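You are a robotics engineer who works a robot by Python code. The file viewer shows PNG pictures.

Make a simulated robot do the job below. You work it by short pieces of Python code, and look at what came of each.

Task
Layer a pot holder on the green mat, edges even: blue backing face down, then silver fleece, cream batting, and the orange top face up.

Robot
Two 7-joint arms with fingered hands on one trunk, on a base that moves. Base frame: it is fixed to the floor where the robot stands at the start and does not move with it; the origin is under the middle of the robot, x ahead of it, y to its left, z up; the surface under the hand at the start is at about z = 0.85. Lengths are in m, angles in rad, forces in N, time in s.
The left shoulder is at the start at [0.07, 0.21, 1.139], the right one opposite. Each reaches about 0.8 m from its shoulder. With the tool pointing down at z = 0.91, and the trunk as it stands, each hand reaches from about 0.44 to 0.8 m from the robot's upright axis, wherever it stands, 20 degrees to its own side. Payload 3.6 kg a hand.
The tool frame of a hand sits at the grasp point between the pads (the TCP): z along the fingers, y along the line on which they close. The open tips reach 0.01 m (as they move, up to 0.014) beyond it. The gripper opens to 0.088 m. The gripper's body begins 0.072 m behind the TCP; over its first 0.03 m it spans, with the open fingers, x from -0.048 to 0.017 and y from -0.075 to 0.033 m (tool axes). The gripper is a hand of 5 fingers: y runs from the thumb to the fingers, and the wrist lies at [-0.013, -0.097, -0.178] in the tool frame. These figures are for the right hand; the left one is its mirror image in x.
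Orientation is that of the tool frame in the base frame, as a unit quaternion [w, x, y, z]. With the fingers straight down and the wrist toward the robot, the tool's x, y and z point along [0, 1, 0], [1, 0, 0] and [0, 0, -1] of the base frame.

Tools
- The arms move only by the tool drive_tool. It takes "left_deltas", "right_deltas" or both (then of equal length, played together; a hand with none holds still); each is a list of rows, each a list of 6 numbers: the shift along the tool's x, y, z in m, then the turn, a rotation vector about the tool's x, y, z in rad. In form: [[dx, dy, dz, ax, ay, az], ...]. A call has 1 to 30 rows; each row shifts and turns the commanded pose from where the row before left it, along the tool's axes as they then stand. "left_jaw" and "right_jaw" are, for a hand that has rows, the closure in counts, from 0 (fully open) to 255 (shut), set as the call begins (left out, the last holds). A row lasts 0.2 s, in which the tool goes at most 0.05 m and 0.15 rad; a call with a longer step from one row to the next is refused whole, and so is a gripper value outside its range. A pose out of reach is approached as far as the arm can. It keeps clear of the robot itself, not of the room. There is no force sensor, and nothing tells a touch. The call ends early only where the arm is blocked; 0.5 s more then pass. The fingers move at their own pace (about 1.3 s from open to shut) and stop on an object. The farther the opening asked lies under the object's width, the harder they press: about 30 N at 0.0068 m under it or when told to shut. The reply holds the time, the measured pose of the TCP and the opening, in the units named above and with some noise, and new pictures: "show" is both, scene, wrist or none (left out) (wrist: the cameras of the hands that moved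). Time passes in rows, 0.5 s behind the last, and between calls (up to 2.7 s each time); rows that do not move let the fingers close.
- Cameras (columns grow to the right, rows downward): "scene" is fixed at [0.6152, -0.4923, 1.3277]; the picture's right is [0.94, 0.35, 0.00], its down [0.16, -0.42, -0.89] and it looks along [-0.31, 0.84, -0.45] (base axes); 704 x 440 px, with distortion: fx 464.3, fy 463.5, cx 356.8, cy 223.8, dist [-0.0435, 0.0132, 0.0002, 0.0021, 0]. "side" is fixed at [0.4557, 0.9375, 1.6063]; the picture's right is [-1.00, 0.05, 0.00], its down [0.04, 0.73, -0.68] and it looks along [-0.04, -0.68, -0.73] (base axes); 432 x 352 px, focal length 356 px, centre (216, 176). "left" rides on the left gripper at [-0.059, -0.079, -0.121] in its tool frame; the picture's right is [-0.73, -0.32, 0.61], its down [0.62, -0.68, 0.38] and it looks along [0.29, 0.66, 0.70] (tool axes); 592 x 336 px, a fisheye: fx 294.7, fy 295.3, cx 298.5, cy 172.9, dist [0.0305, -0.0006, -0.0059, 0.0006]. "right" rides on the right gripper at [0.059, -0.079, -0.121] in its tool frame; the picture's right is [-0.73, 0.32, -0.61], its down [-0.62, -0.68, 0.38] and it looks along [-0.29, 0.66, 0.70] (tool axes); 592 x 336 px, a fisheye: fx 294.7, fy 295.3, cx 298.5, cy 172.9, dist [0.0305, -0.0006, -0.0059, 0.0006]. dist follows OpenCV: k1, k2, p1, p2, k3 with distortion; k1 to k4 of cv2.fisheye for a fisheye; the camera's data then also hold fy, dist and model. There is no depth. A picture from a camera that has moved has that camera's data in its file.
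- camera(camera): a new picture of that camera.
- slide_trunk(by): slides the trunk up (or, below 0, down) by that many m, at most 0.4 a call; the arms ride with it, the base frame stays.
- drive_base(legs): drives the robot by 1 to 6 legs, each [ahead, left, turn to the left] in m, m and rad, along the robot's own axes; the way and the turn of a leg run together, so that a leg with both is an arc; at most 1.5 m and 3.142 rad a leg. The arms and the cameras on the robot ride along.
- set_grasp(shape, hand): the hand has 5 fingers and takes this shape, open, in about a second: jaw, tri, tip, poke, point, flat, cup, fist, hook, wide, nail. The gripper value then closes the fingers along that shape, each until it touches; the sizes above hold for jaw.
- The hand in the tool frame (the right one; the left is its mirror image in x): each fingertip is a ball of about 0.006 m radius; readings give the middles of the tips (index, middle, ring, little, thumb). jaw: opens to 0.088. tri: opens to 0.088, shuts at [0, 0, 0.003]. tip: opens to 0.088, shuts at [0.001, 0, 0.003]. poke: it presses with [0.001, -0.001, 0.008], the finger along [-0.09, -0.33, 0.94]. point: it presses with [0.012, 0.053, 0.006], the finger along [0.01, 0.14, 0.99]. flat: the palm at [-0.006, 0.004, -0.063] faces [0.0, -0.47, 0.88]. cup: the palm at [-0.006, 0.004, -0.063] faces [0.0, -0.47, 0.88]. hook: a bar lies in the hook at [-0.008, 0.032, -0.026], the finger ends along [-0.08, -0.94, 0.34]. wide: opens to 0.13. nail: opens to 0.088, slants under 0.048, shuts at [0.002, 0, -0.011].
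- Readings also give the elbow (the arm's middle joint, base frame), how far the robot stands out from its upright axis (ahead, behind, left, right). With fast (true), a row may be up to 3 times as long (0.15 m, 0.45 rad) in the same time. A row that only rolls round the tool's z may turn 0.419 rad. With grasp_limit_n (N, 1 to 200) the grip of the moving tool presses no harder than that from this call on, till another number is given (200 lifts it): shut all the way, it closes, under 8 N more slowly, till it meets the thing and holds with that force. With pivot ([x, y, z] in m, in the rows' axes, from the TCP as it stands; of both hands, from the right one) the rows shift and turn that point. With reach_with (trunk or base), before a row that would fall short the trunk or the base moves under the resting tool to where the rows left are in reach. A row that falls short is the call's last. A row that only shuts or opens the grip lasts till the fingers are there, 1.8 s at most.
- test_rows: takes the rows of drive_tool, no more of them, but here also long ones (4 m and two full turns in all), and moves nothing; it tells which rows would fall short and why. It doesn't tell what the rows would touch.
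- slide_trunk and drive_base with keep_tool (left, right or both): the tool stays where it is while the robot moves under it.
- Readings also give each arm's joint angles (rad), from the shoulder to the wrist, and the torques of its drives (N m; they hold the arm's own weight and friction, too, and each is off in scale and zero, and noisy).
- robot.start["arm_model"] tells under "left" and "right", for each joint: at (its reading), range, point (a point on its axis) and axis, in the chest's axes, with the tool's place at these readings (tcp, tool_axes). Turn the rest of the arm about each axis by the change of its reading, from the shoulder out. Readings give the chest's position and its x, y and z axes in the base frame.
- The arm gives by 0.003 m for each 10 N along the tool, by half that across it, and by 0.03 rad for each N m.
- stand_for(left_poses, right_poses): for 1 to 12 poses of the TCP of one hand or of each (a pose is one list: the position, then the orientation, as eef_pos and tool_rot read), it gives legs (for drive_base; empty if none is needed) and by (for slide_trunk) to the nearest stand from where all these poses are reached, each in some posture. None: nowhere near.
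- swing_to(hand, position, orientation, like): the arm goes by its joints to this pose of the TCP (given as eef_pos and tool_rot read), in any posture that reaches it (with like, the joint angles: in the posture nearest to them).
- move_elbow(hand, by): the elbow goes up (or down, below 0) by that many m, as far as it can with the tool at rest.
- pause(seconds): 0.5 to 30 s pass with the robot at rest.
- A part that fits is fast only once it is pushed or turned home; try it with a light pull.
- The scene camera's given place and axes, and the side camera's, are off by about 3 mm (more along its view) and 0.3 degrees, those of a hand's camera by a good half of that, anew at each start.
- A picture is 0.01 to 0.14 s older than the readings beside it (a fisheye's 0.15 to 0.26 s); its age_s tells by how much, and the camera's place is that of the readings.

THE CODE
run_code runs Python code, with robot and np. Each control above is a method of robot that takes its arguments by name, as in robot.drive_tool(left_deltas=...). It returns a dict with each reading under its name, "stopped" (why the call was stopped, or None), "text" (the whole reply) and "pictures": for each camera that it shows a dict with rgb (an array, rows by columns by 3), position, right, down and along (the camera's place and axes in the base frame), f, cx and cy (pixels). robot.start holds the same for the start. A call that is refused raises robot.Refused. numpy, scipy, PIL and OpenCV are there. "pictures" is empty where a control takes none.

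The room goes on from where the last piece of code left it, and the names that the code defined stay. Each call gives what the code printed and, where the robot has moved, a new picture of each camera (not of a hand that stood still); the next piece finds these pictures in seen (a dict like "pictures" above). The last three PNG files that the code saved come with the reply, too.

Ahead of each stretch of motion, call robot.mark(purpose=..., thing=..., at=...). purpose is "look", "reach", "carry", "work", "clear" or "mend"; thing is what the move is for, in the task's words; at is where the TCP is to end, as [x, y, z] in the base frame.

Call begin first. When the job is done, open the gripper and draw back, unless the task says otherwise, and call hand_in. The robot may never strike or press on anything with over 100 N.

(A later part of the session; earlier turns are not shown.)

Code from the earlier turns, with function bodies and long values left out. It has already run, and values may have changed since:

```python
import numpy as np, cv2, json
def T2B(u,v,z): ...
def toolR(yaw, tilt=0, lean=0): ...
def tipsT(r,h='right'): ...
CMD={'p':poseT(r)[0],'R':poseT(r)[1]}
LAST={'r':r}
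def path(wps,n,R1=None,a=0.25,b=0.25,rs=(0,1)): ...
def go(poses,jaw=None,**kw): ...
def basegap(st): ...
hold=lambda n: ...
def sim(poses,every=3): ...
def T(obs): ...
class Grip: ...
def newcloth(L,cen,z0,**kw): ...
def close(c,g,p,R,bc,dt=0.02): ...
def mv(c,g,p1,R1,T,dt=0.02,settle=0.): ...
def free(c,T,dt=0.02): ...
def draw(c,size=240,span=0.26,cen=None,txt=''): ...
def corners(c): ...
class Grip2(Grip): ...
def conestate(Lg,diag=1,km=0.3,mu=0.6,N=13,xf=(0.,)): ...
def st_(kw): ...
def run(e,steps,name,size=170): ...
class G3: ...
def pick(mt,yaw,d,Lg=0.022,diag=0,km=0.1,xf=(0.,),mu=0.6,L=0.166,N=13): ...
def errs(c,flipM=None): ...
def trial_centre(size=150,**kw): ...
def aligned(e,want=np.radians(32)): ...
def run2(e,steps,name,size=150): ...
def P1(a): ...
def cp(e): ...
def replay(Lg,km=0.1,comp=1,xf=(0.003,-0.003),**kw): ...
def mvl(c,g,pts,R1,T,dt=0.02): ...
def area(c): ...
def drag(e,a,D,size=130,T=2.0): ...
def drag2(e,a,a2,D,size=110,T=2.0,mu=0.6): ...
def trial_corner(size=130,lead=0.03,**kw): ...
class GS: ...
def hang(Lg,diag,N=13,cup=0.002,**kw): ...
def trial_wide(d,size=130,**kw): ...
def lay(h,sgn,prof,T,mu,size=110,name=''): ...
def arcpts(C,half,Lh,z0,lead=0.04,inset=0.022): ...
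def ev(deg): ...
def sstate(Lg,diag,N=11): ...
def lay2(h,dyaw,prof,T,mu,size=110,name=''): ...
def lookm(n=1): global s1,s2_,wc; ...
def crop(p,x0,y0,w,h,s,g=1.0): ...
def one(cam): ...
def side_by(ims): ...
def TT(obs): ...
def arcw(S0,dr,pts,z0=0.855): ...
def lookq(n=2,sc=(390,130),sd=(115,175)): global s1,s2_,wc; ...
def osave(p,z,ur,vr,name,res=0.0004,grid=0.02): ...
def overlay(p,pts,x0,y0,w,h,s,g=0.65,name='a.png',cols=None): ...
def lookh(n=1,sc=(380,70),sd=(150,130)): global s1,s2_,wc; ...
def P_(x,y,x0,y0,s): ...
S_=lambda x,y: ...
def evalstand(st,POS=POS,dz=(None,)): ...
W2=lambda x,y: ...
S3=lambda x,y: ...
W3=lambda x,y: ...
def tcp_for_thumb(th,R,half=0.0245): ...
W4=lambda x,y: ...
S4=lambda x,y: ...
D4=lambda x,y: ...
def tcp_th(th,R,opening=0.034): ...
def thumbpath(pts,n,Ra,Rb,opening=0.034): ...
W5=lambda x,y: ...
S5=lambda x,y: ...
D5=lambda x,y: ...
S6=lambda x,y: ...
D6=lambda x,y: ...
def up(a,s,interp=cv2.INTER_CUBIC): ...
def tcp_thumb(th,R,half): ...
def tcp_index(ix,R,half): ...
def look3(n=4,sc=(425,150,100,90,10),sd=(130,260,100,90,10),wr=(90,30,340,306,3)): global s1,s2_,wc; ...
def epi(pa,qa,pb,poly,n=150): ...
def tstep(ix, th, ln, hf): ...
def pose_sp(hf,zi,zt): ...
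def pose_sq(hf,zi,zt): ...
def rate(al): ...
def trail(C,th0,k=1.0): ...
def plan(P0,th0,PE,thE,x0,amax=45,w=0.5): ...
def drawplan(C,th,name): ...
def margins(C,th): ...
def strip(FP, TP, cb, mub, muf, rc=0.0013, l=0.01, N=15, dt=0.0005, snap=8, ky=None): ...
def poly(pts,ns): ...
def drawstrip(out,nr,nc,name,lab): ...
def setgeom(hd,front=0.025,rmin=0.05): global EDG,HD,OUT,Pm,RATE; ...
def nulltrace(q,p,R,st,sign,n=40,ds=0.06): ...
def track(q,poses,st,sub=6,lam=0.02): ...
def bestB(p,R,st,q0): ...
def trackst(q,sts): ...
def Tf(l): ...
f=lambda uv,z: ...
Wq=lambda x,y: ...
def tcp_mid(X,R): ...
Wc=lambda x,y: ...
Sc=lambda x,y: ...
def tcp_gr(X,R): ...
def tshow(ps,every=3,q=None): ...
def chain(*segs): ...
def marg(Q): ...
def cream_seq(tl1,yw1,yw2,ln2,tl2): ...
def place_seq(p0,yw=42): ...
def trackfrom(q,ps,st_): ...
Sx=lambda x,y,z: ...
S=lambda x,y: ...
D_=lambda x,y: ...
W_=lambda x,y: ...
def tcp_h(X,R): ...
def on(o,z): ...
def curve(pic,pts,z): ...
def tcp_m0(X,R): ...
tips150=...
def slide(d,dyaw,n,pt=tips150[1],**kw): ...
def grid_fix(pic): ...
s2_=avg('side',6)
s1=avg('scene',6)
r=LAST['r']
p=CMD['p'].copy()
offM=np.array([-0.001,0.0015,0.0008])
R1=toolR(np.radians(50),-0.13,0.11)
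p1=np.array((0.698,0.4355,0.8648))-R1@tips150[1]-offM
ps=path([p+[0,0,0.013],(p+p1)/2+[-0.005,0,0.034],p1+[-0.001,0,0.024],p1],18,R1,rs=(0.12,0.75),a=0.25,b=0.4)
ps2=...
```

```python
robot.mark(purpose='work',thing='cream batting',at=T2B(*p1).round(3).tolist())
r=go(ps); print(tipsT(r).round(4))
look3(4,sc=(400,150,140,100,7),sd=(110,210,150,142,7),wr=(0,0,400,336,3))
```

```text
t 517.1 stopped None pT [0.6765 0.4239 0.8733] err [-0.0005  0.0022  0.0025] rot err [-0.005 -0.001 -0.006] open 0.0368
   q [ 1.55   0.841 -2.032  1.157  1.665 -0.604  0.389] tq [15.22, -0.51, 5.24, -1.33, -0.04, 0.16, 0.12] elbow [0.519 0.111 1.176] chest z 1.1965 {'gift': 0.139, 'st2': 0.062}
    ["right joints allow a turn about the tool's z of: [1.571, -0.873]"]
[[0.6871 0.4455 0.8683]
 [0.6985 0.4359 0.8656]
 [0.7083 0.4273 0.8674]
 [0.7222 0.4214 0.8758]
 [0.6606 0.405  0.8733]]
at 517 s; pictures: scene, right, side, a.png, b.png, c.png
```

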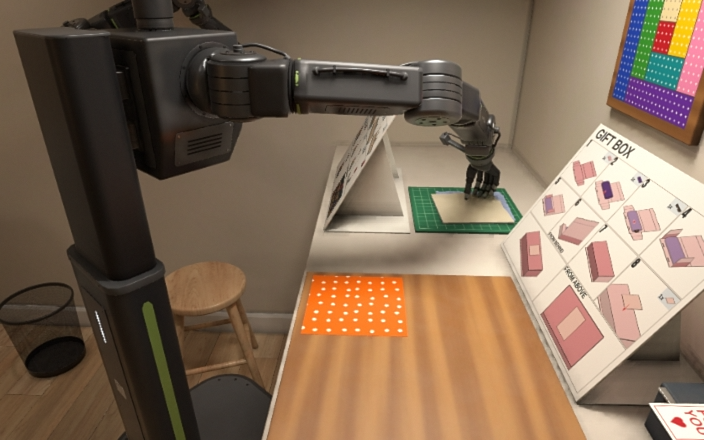

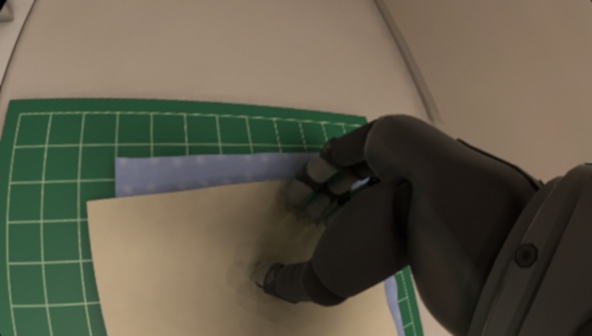

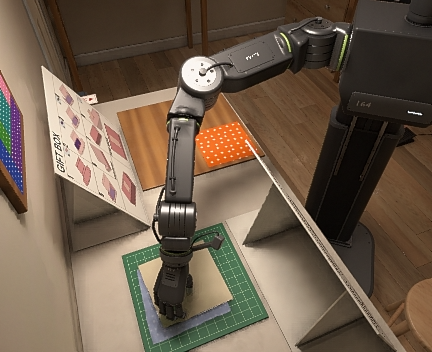

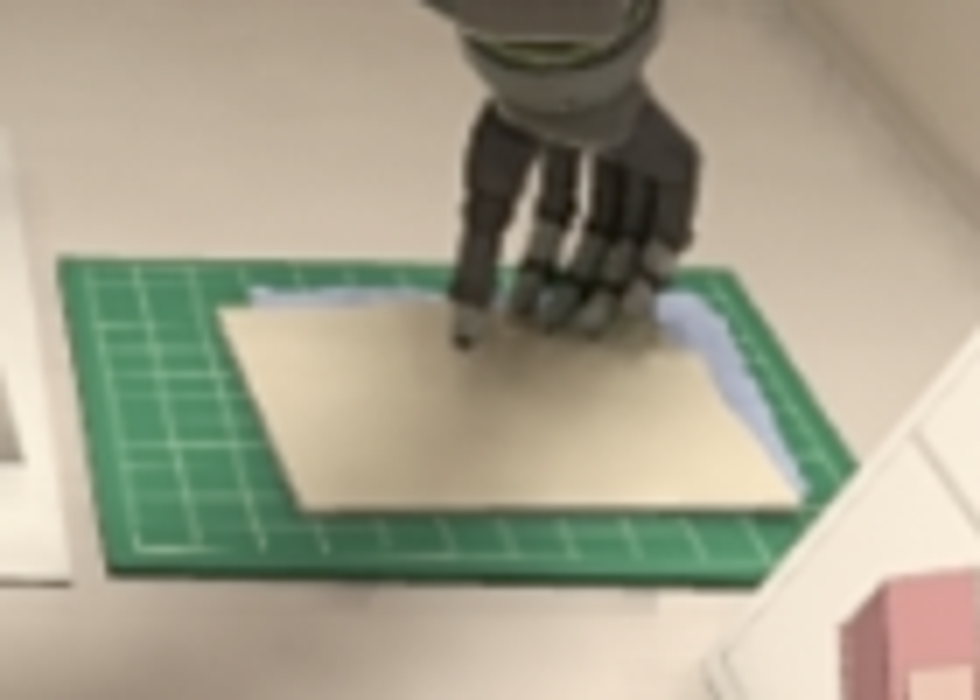

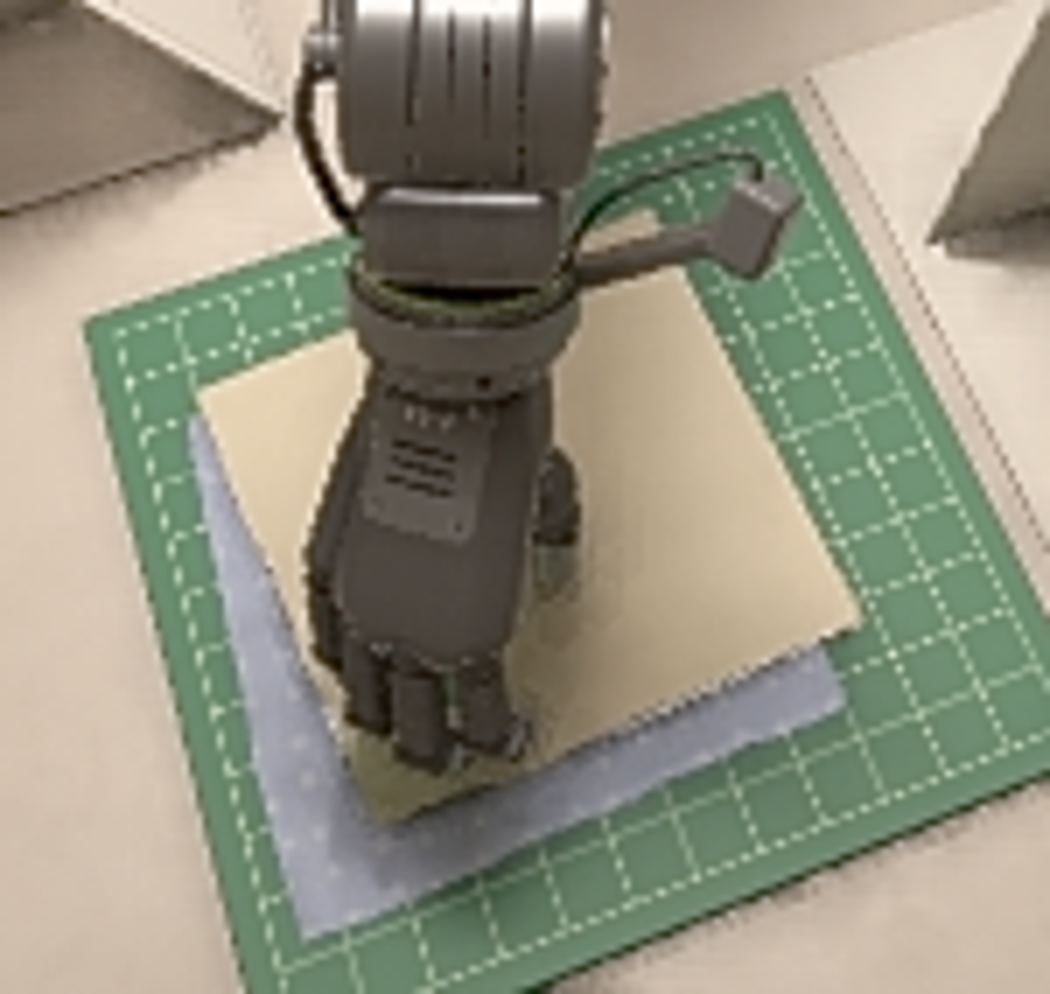

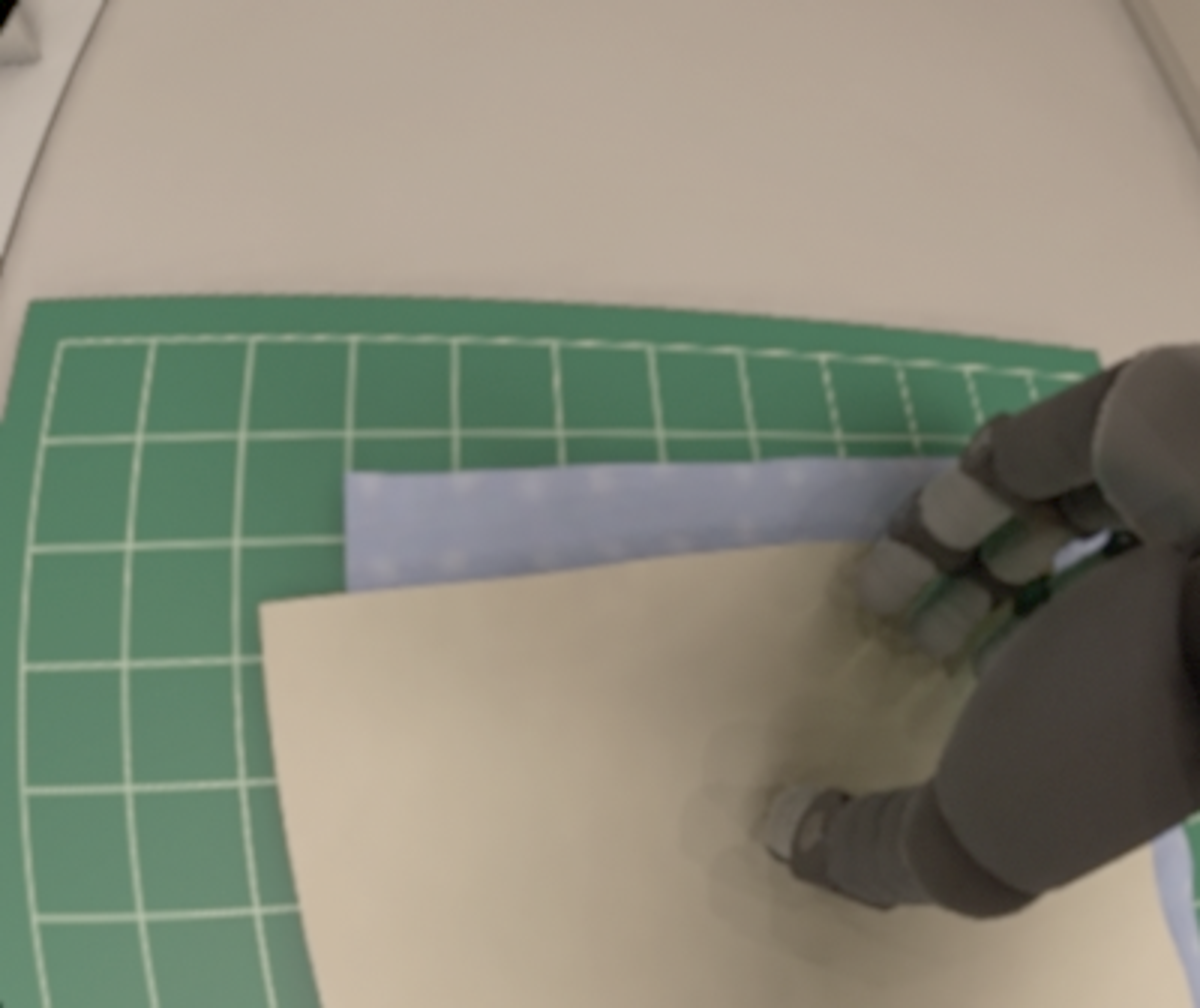

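```python
print('A',on(W_(260,604),0.860),on(D_(862,624),0.860),'D',on(D_(651,210),0.860),'C',on(D_(195,390),0.860),'B',on(D_(382,826),0.862))
p=CMD['p'].copy(); R=CMD['R']
ps=[(p+[0,0,0.0006],R)]
sv=dict(CMD); CMD['p']=p+[0,0,0.0006]
ps+=slide((0.0105,0.0095,0),-2.2,1)
CMD.update(sv)
robot.mark(purpose='mend',thing='cream batting and silver fleece',at=T2B(*ps[-1][0]).round(3).tolist())
r=go(ps); print(tipsT(r).round(4))
look3(4,sc=(400,150,140,100,7),sd=(110,210,150,142,7),wr=(0,0,400,336,3))
```

```text
A [0.577 0.446 0.86 ] [0.5767 0.4506 0.86  ] D [0.5852 0.2859 0.86  ] C [0.7497 0.2951 0.86  ] B [0.7317 0.4551 0.862 ]
t 517.9 stopped None pT [0.6867 0.4326 0.8722] err [-0.0003  0.0005  0.0008] rot err [-0.003 -0.001 -0.001] open 0.0368
   q [ 1.562  0.787 -2.066  1.075  1.728 -0.606  0.382] tq [17.08, -0.43, 4.81, -1.52, -0.13, 0.35, 0.1] elbow [0.516 0.128 1.178] chest z 1.1925 {'gift': 0.141, 'st2': 0.053}
    ["right joints allow a turn about the tool's z of: [1.396, -0.698]"]
[[0.6983 0.4537 0.8671]
 [0.7083 0.4434 0.8645]
 [0.7187 0.4346 0.8662]
 [0.7323 0.4281 0.8746]
 [0.67   0.4144 0.8722]]
at 518 s; pictures: scene, right, side, a.png, b.png, c.png
```

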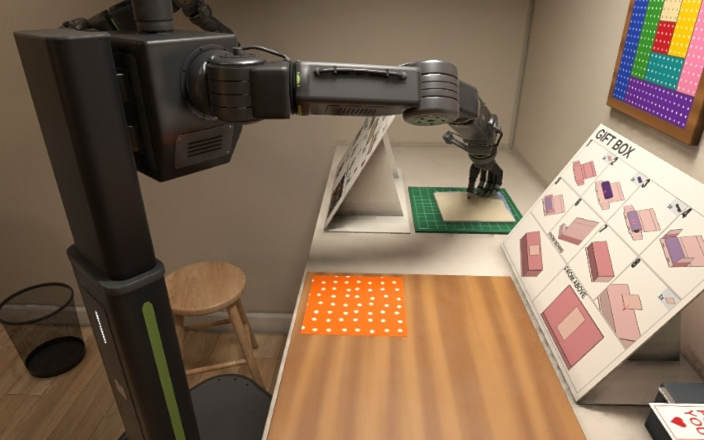

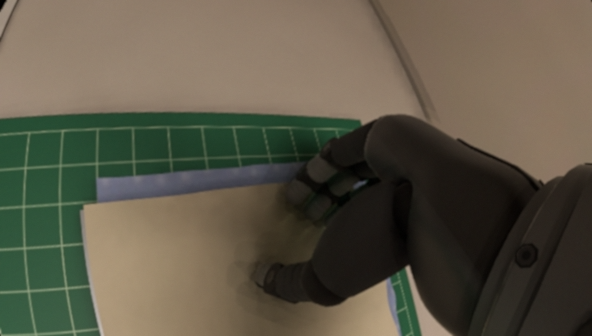

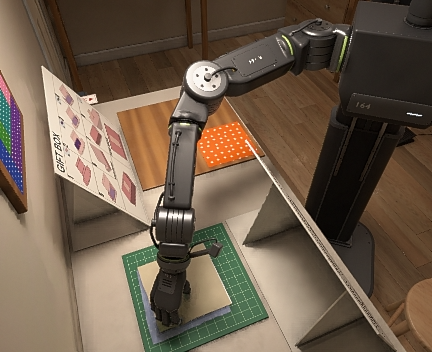

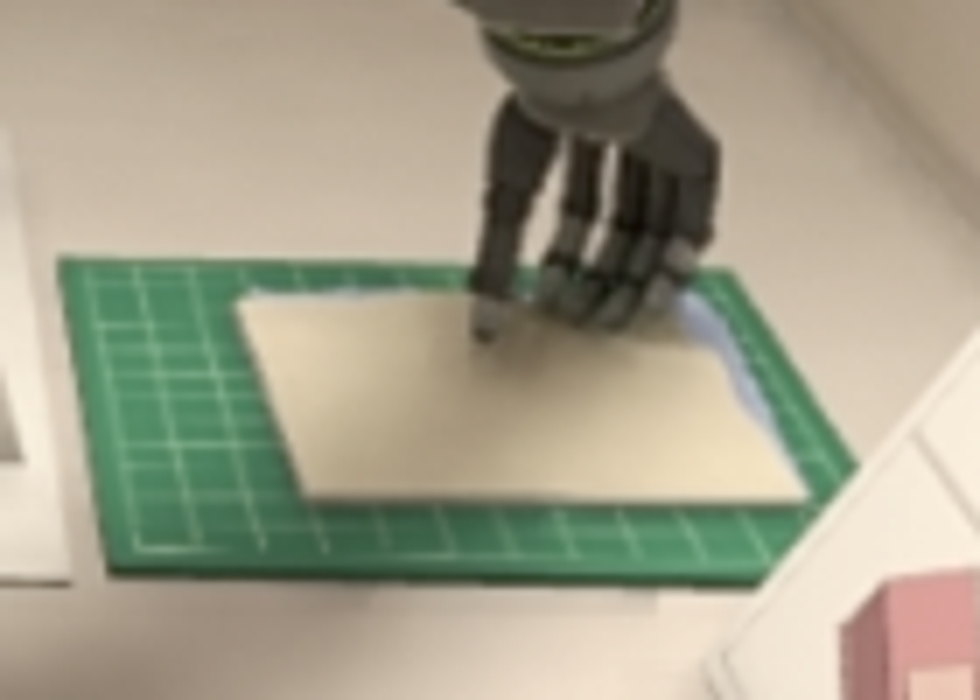

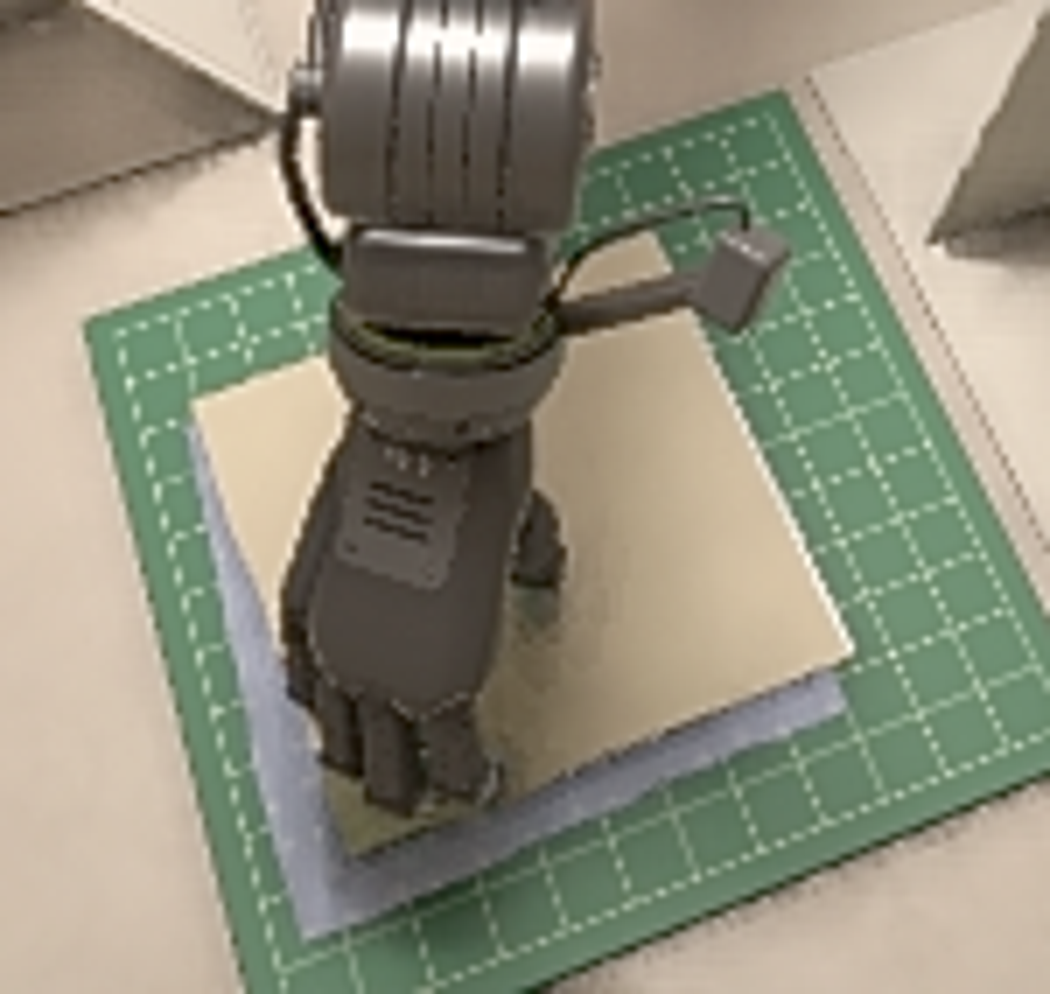

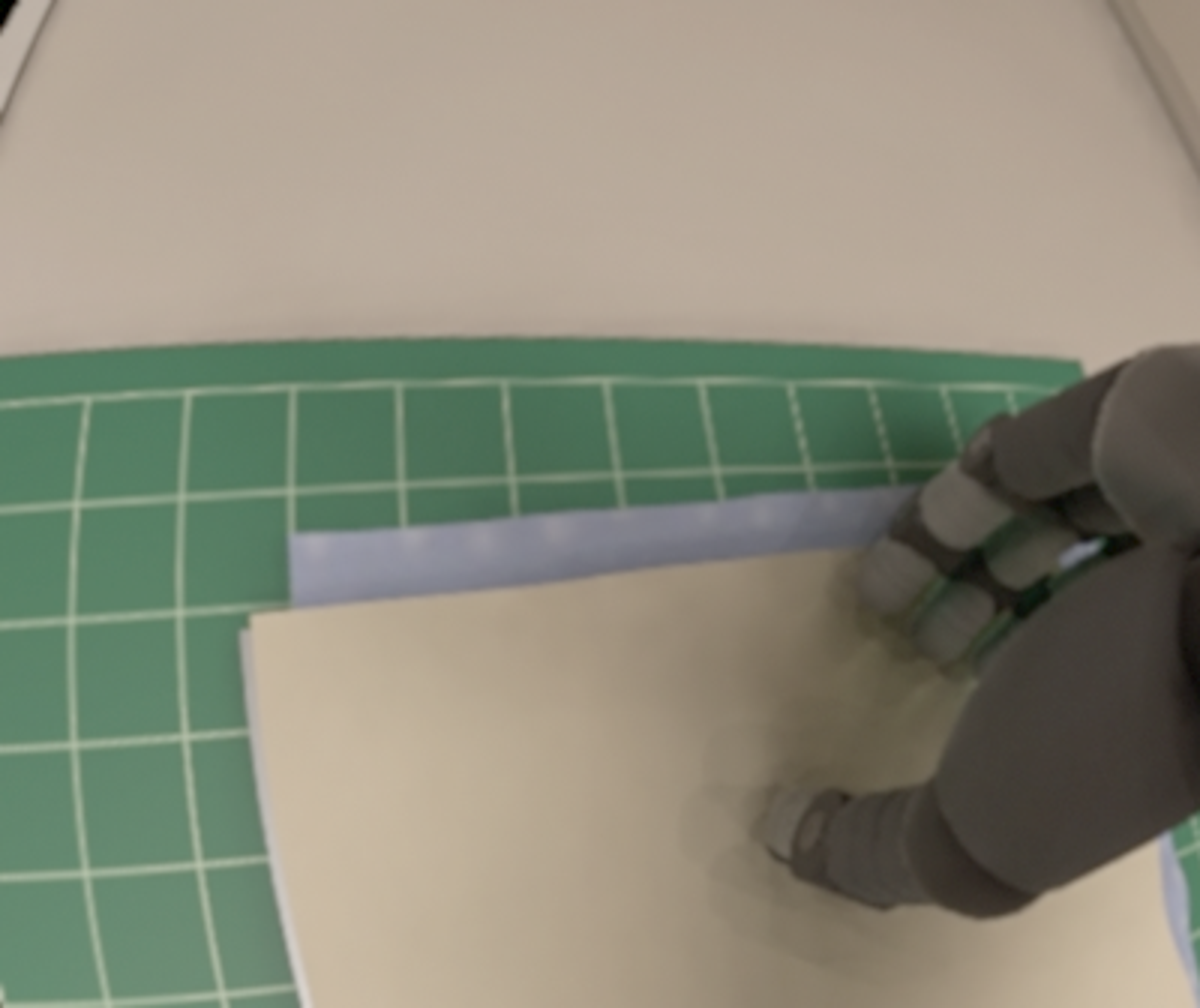

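```python
print('wrist cream A',on(W_(251,613),0.860),'silver A',on(W_(240,628),0.858),'blue A',on(W_(292,533),0.855))
print('side cream A',on(D_(849,657),0.860),'silver A',on(D_(855,650),0.858),'D',on(D_(650,232),0.860),'C',on(D_(190,403),0.860),'B',on(D_(350,860),0.862))
osave(s2_,0.859,(0.56,0.79),(0.27,0.50),'b.png',0.00025,0.02)
```

```text
wrist cream A [0.5862 0.4587 0.86  ] silver A [0.5838 0.4569 0.858 ] blue A [0.5931 0.4735 0.855 ]
side cream A [0.5846 0.4587 0.86  ] silver A [0.5816 0.4566 0.858 ] D [0.5887 0.2941 0.86  ] C [0.7523 0.2991 0.86  ] B [0.743  0.4609 0.862 ]
at 518 s; pictures: b.png
```

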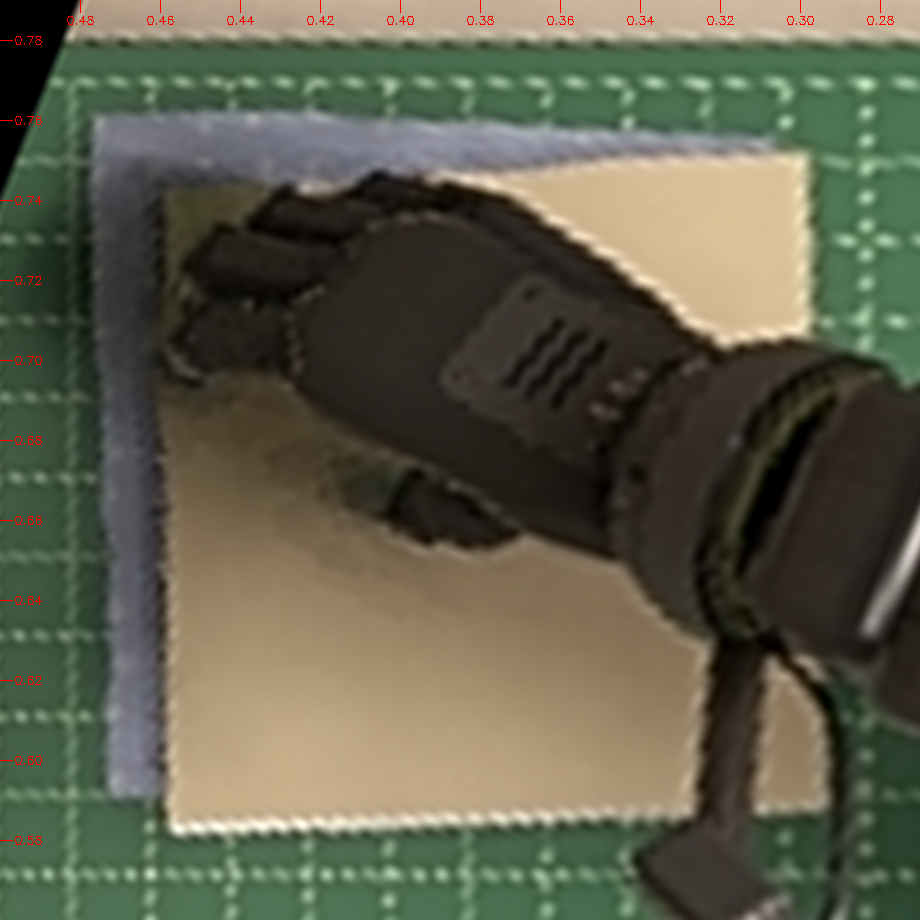

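```python
p=CMD['p'].copy(); R=CMD['R']
ps=[(p+[0,0,0.0004],R)]
sv=dict(CMD); CMD['p']=p+[0,0,0.0004]
ps+=slide((0.0105,0.0135,0),-1.3,1)
CMD.update(sv)
Q=tshow(ps,2)
robot.mark(purpose='mend',thing='cream batting and silver fleece',at=T2B(*ps[-1][0]).round(3).tolist())
r=go(ps); print(tipsT(r).round(4))
look3(4,sc=(400,150,140,100,7),sd=(110,210,150,142,7),wr=(0,0,400,336,3))
```

```text
[0.697 0.446 0.872] [ 1.53  0.72 -2.03  0.96  1.78 -0.63  0.33] m0.53 g0.146 s0.039
[0.697 0.446 0.872] [ 1.53  0.72 -2.03  0.96  1.78 -0.63  0.33] m0.53 g0.146 s0.039
t 518.9 stopped None pT [0.6947 0.4474 0.8741] err [-0.0025  0.0014  0.0023] rot err [-0.003 -0.001 -0.003] open 0.0372
   q [ 1.532  0.726 -2.033  0.967  1.765 -0.632  0.351] tq [18.07, -0.49, 4.68, -1.75, -0.09, 0.36, 0.1] elbow [0.512 0.148 1.17 ] chest z 1.1926 {'gift': 0.147, 'st2': 0.039}
    ["right joints allow a turn about the tool's z of: [1.222, -0.524]"]
[[0.7067 0.4683 0.869 ]
 [0.7179 0.4599 0.8671]
 [0.7267 0.4488 0.8681]
 [0.7402 0.442  0.8765]
 [0.6776 0.4296 0.8741]]
at 519 s; pictures: scene, right, side, a.png, b.png, c.png
```

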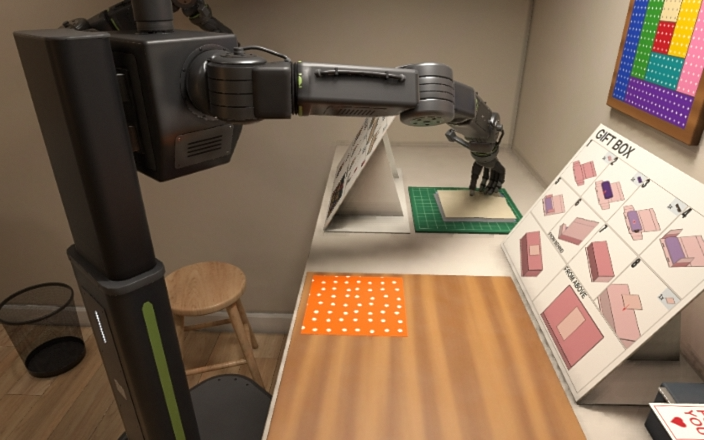

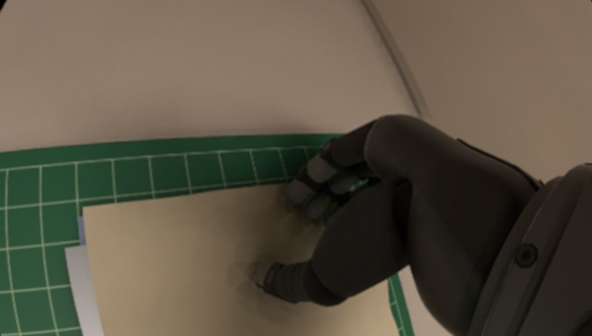

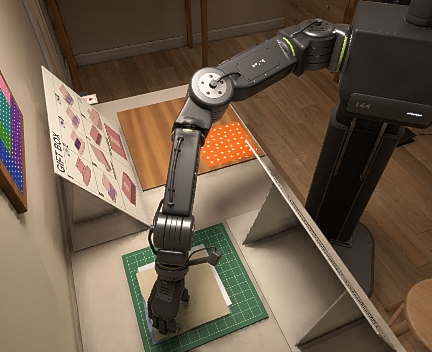

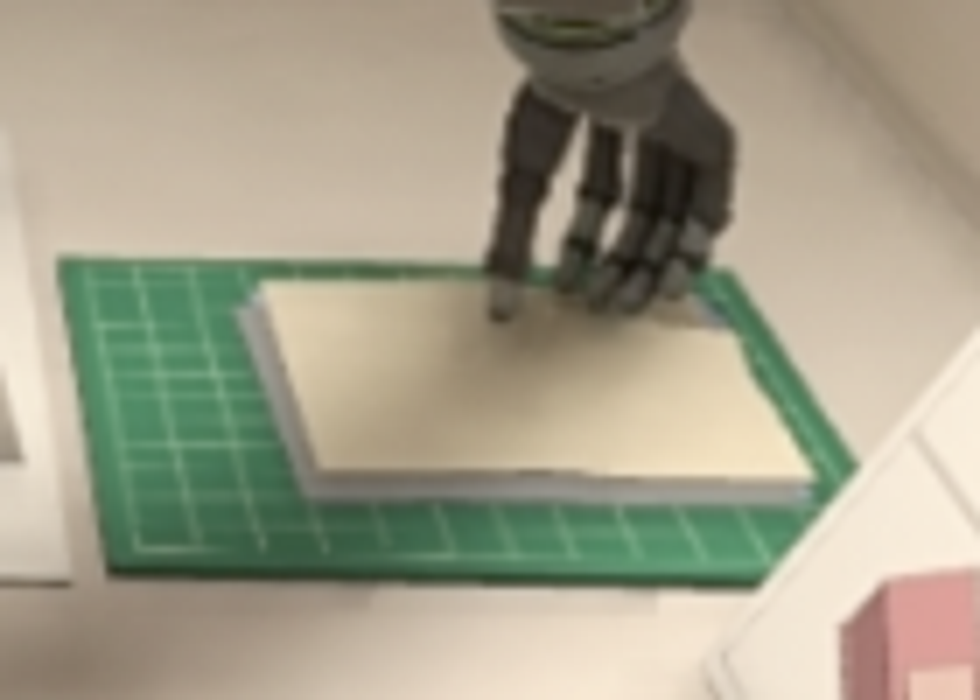

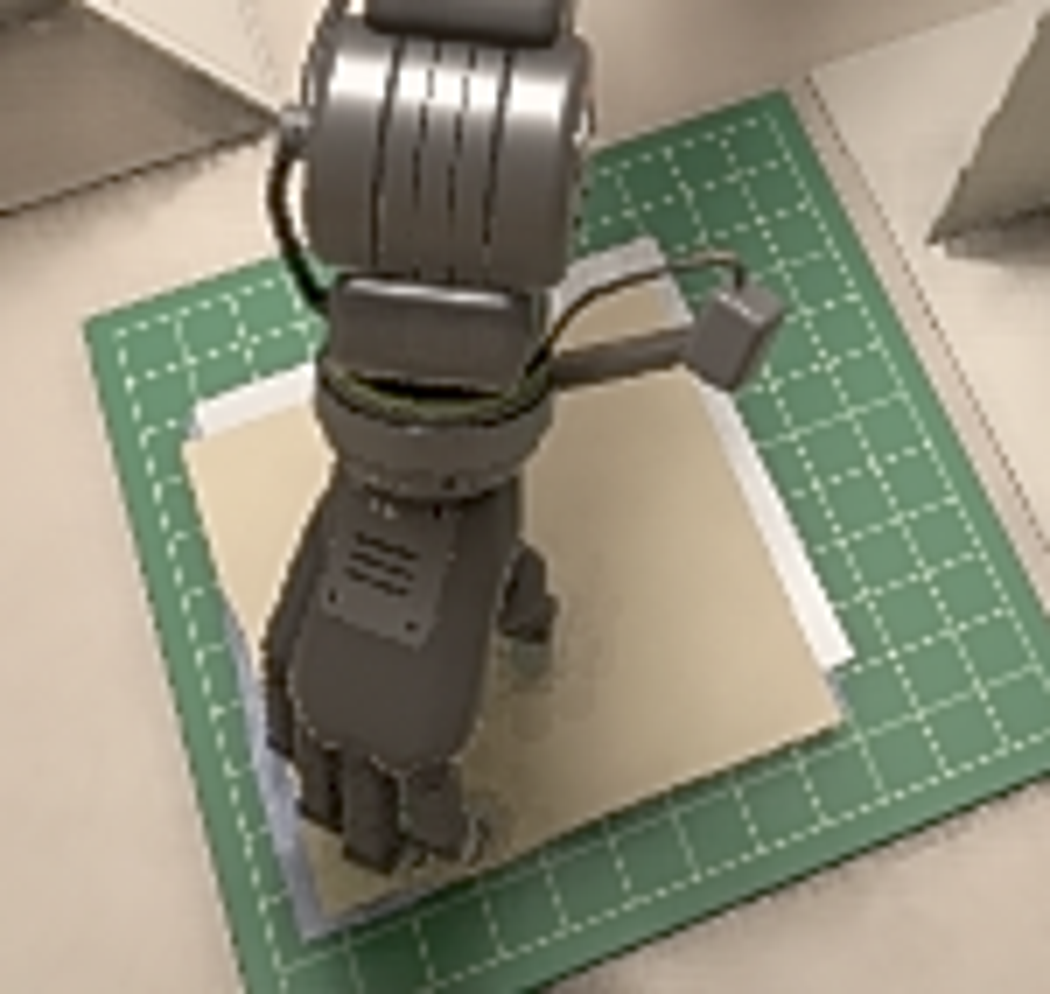

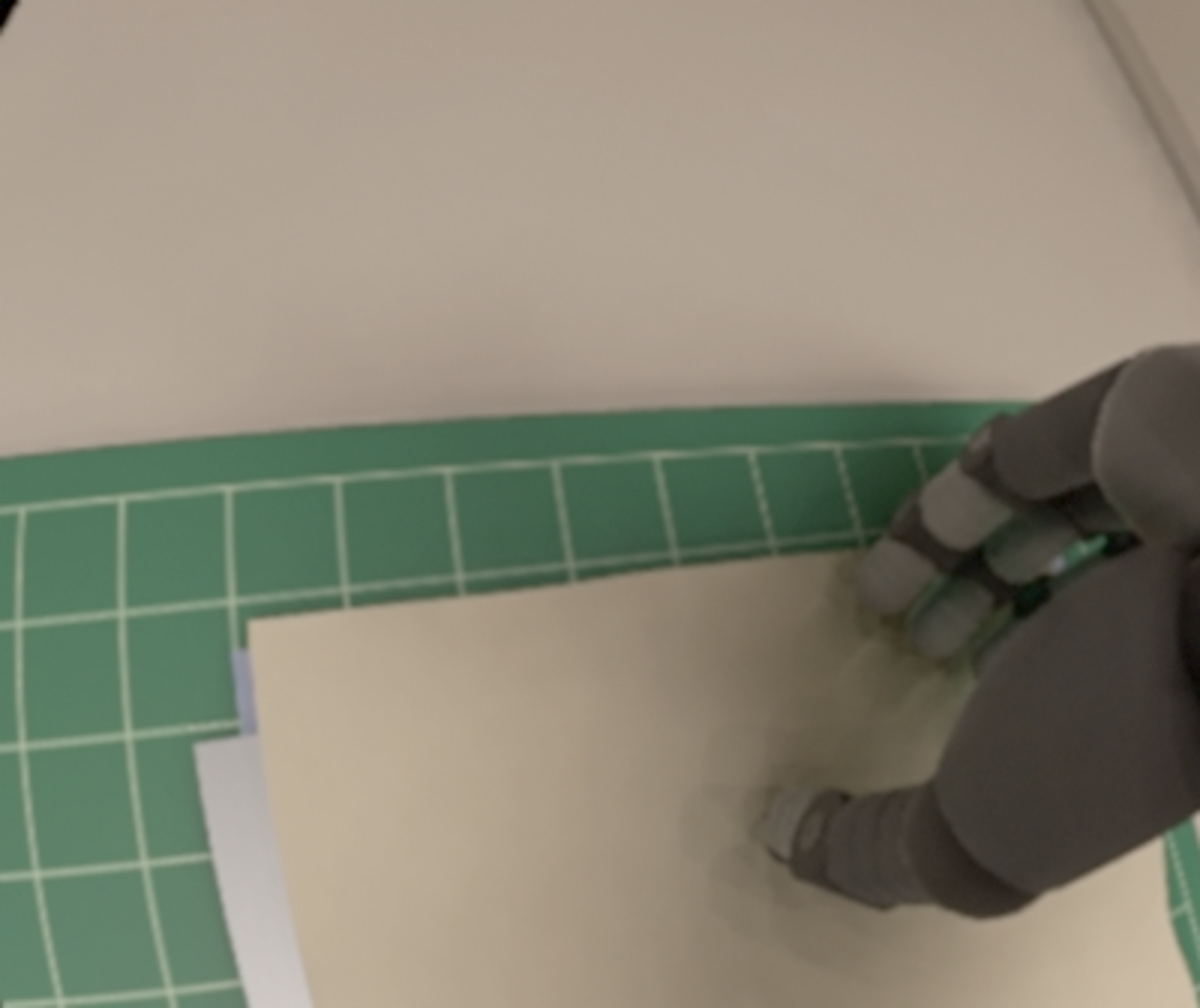

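```python
print('wrist cream A',on(W_(248,621),0.860),'silver A',on(W_(195,745),0.858),'blue A',on(W_(235,652),0.855))
print('side cream A',on(D_(845,718),0.860),'silver A',on(D_(853,655),0.858),'silver D',on(D_(651,236),0.858),'silver C',on(D_(192,405),0.858),'cream C',on(D_(181,442),0.860),'B',on(D_(322,917),0.862))
ps=slide((-0.006,-0.0095,0.0003),0.7,3)
robot.mark(purpose='mend',thing='cream batting',at=T2B(*ps[-1][0]).round(3).tolist())
r=go(ps); print(tipsT(r).round(4))
look3(4,sc=(400,150,140,100,7),sd=(110,210,150,142,7),wr=(0,0,400,336,3))
```

```text
wrist cream A [0.5954 0.4746 0.86  ] silver A [0.584  0.4563 0.858 ] blue A [0.5918 0.4711 0.855 ]
side cream A [0.5932 0.4755 0.86  ] silver A [0.5829 0.4578 0.858 ] silver D [0.5885 0.2946 0.858 ] silver C [0.7519 0.2989 0.858 ] cream C [0.7583 0.3118 0.86  ] B [0.7546 0.4732 0.862 ]
t 520.3 stopped None pT [0.6898 0.438  0.8735] err [-0.0016  0.0017  0.0014] rot err [-0.005 -0.001  0.003] open 0.0371
   q [ 1.553  0.77  -2.051  1.044  1.723 -0.616  0.393] tq [16.63, 0.4, 5.06, -1.47, 0.07, 0.14, 0.05] elbow [0.515 0.134 1.174] chest z 1.1926 {'gift': 0.143, 'st2': 0.049}
    ["right joints allow a turn about the tool's z of: [1.396, -0.698]"]
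[[0.7017 0.459  0.8684]
 [0.713  0.4506 0.8666]
 [0.7218 0.4395 0.8675]
 [0.7353 0.4329 0.876 ]
 [0.6728 0.42   0.8735]]
at 520 s; pictures: scene, right, side, a.png, b.png, c.png
```

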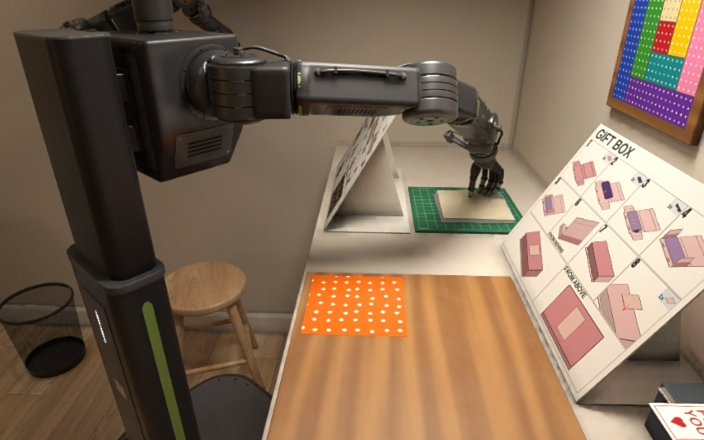

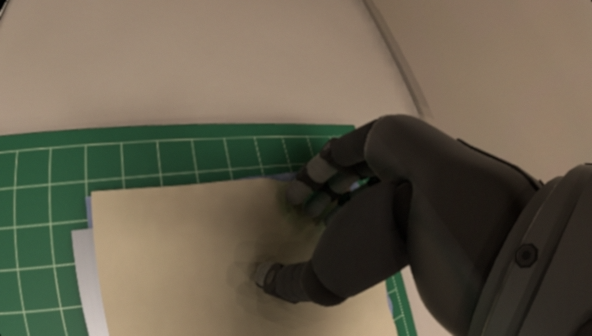

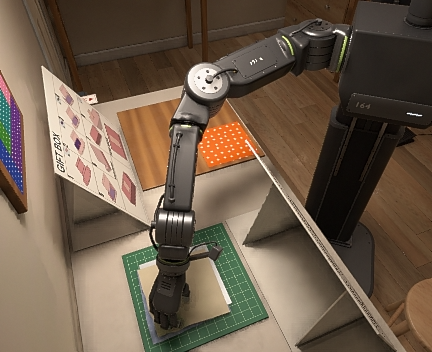

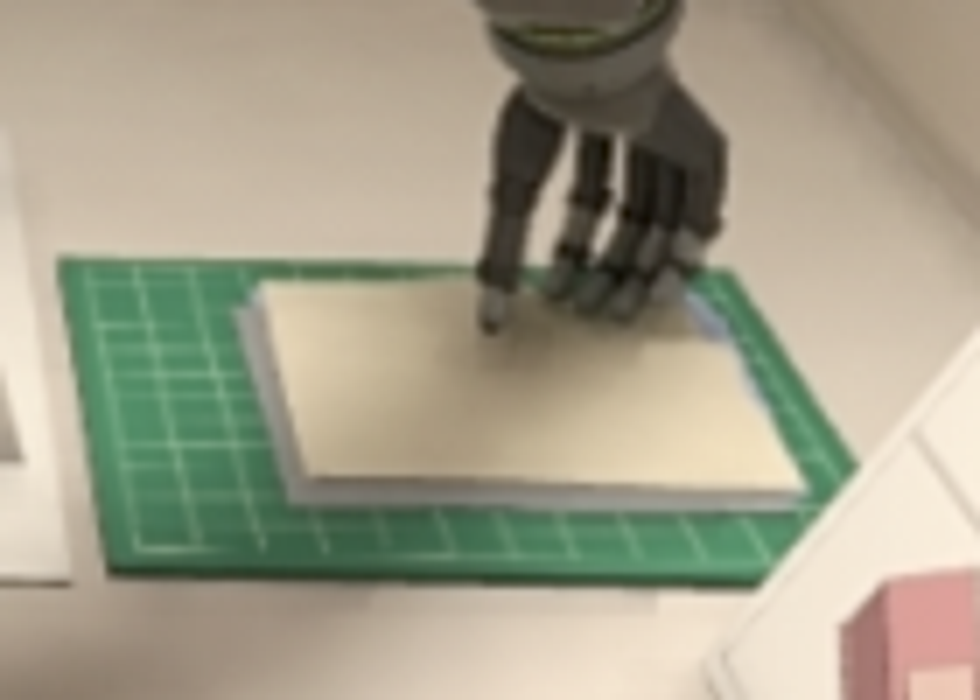

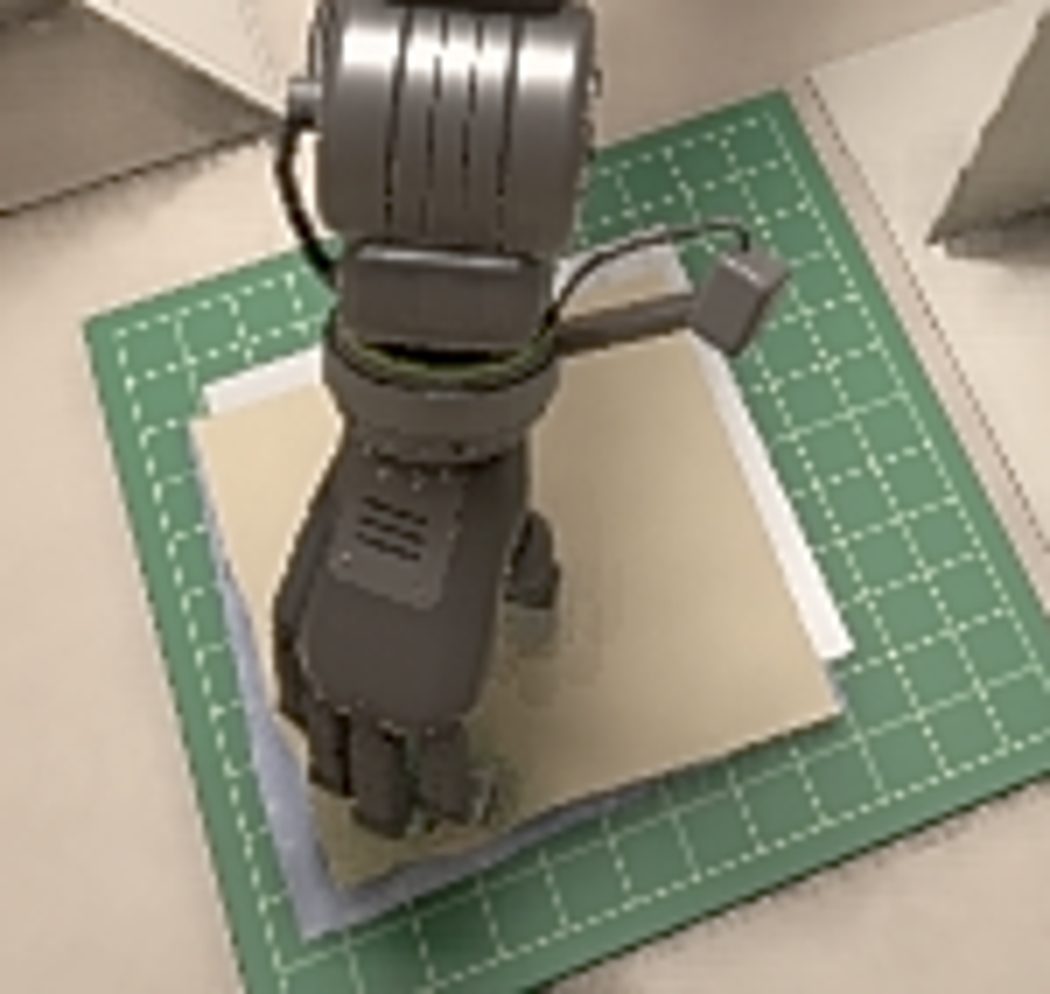

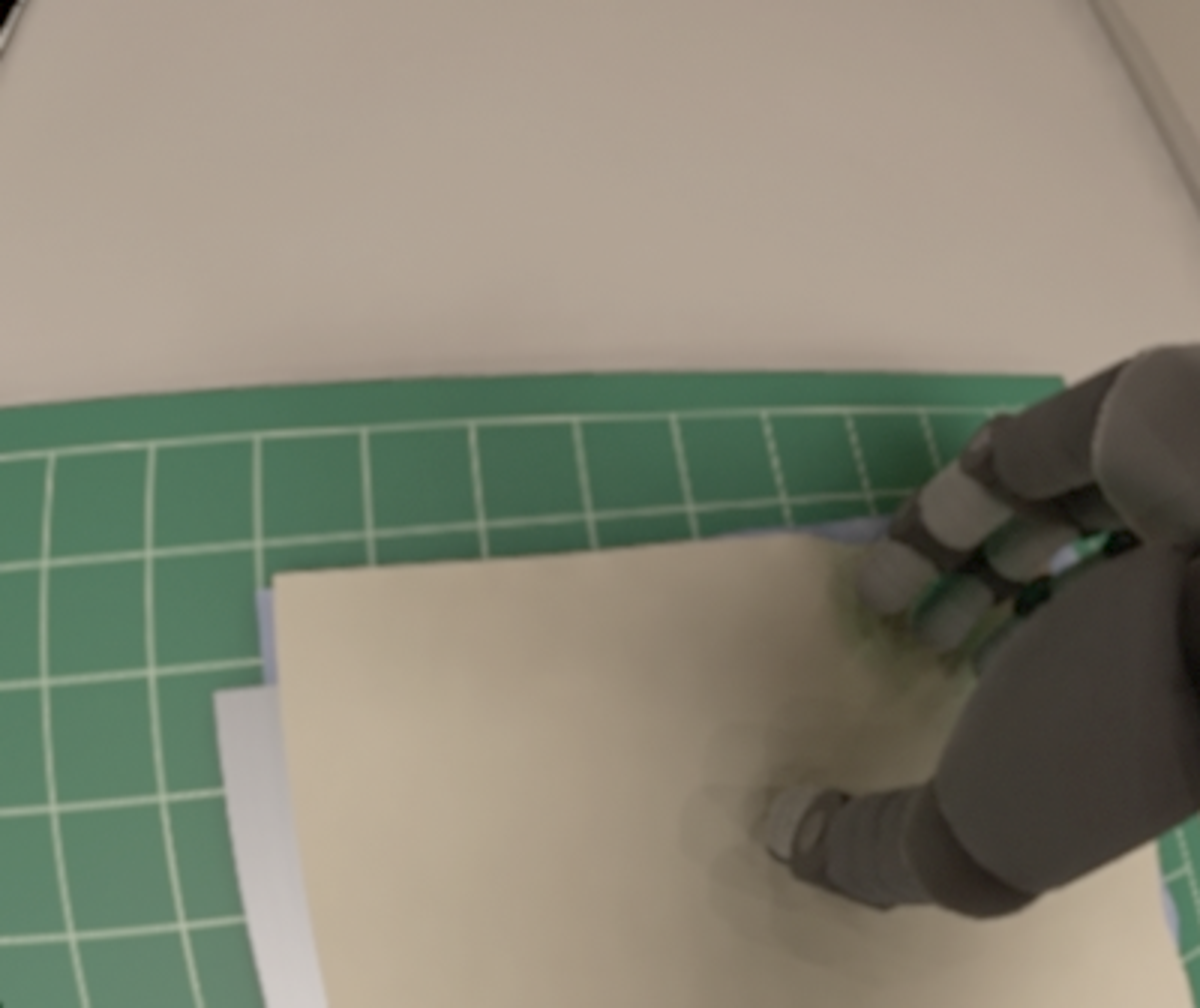

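```python
print('wrist cream A',on(W_(272,575),0.860),'silver A',on(W_(214,692),0.858),'blue A',on(W_(256,590),0.855))
print('side cream A',on(D_(843,711),0.860),'silver A',on(D_(853,653),0.858),'silver C',on(D_(202,387),0.858),'cream C',on(D_(190,422),0.860),'B',on(D_(338,888),0.862))
print('scene cream D',on(S(305,475),0.860),'silver D',on(S(289,502),0.858),'cream C',on(S(810,489),0.860),'silver C',on(S(800,507),0.858))
osave(s2_,0.859,(0.56,0.79),(0.27,0.50),'b.png',0.00025,0.02); osave(s1,0.859,(0.56,0.79),(0.27,0.50),'a.png',0.00025,0.02)
```

```text
wrist cream A [0.595 0.472 0.86 ] silver A [0.5834 0.4544 0.858 ] blue A [0.5913 0.4713 0.855 ]
side cream A [0.593  0.4733 0.86  ] silver A [0.5826 0.4572 0.858 ] silver C [0.7473 0.2937 0.858 ] cream C [0.7539 0.3059 0.86  ] B [0.7483 0.4672 0.862 ]
scene cream D [0.5933 0.3102 0.86  ] silver D [0.5861 0.2938 0.858 ] cream C [0.7583 0.305  0.86  ] silver C [0.7528 0.2955 0.858 ]
at 520 s; pictures: b.png, a.png
```

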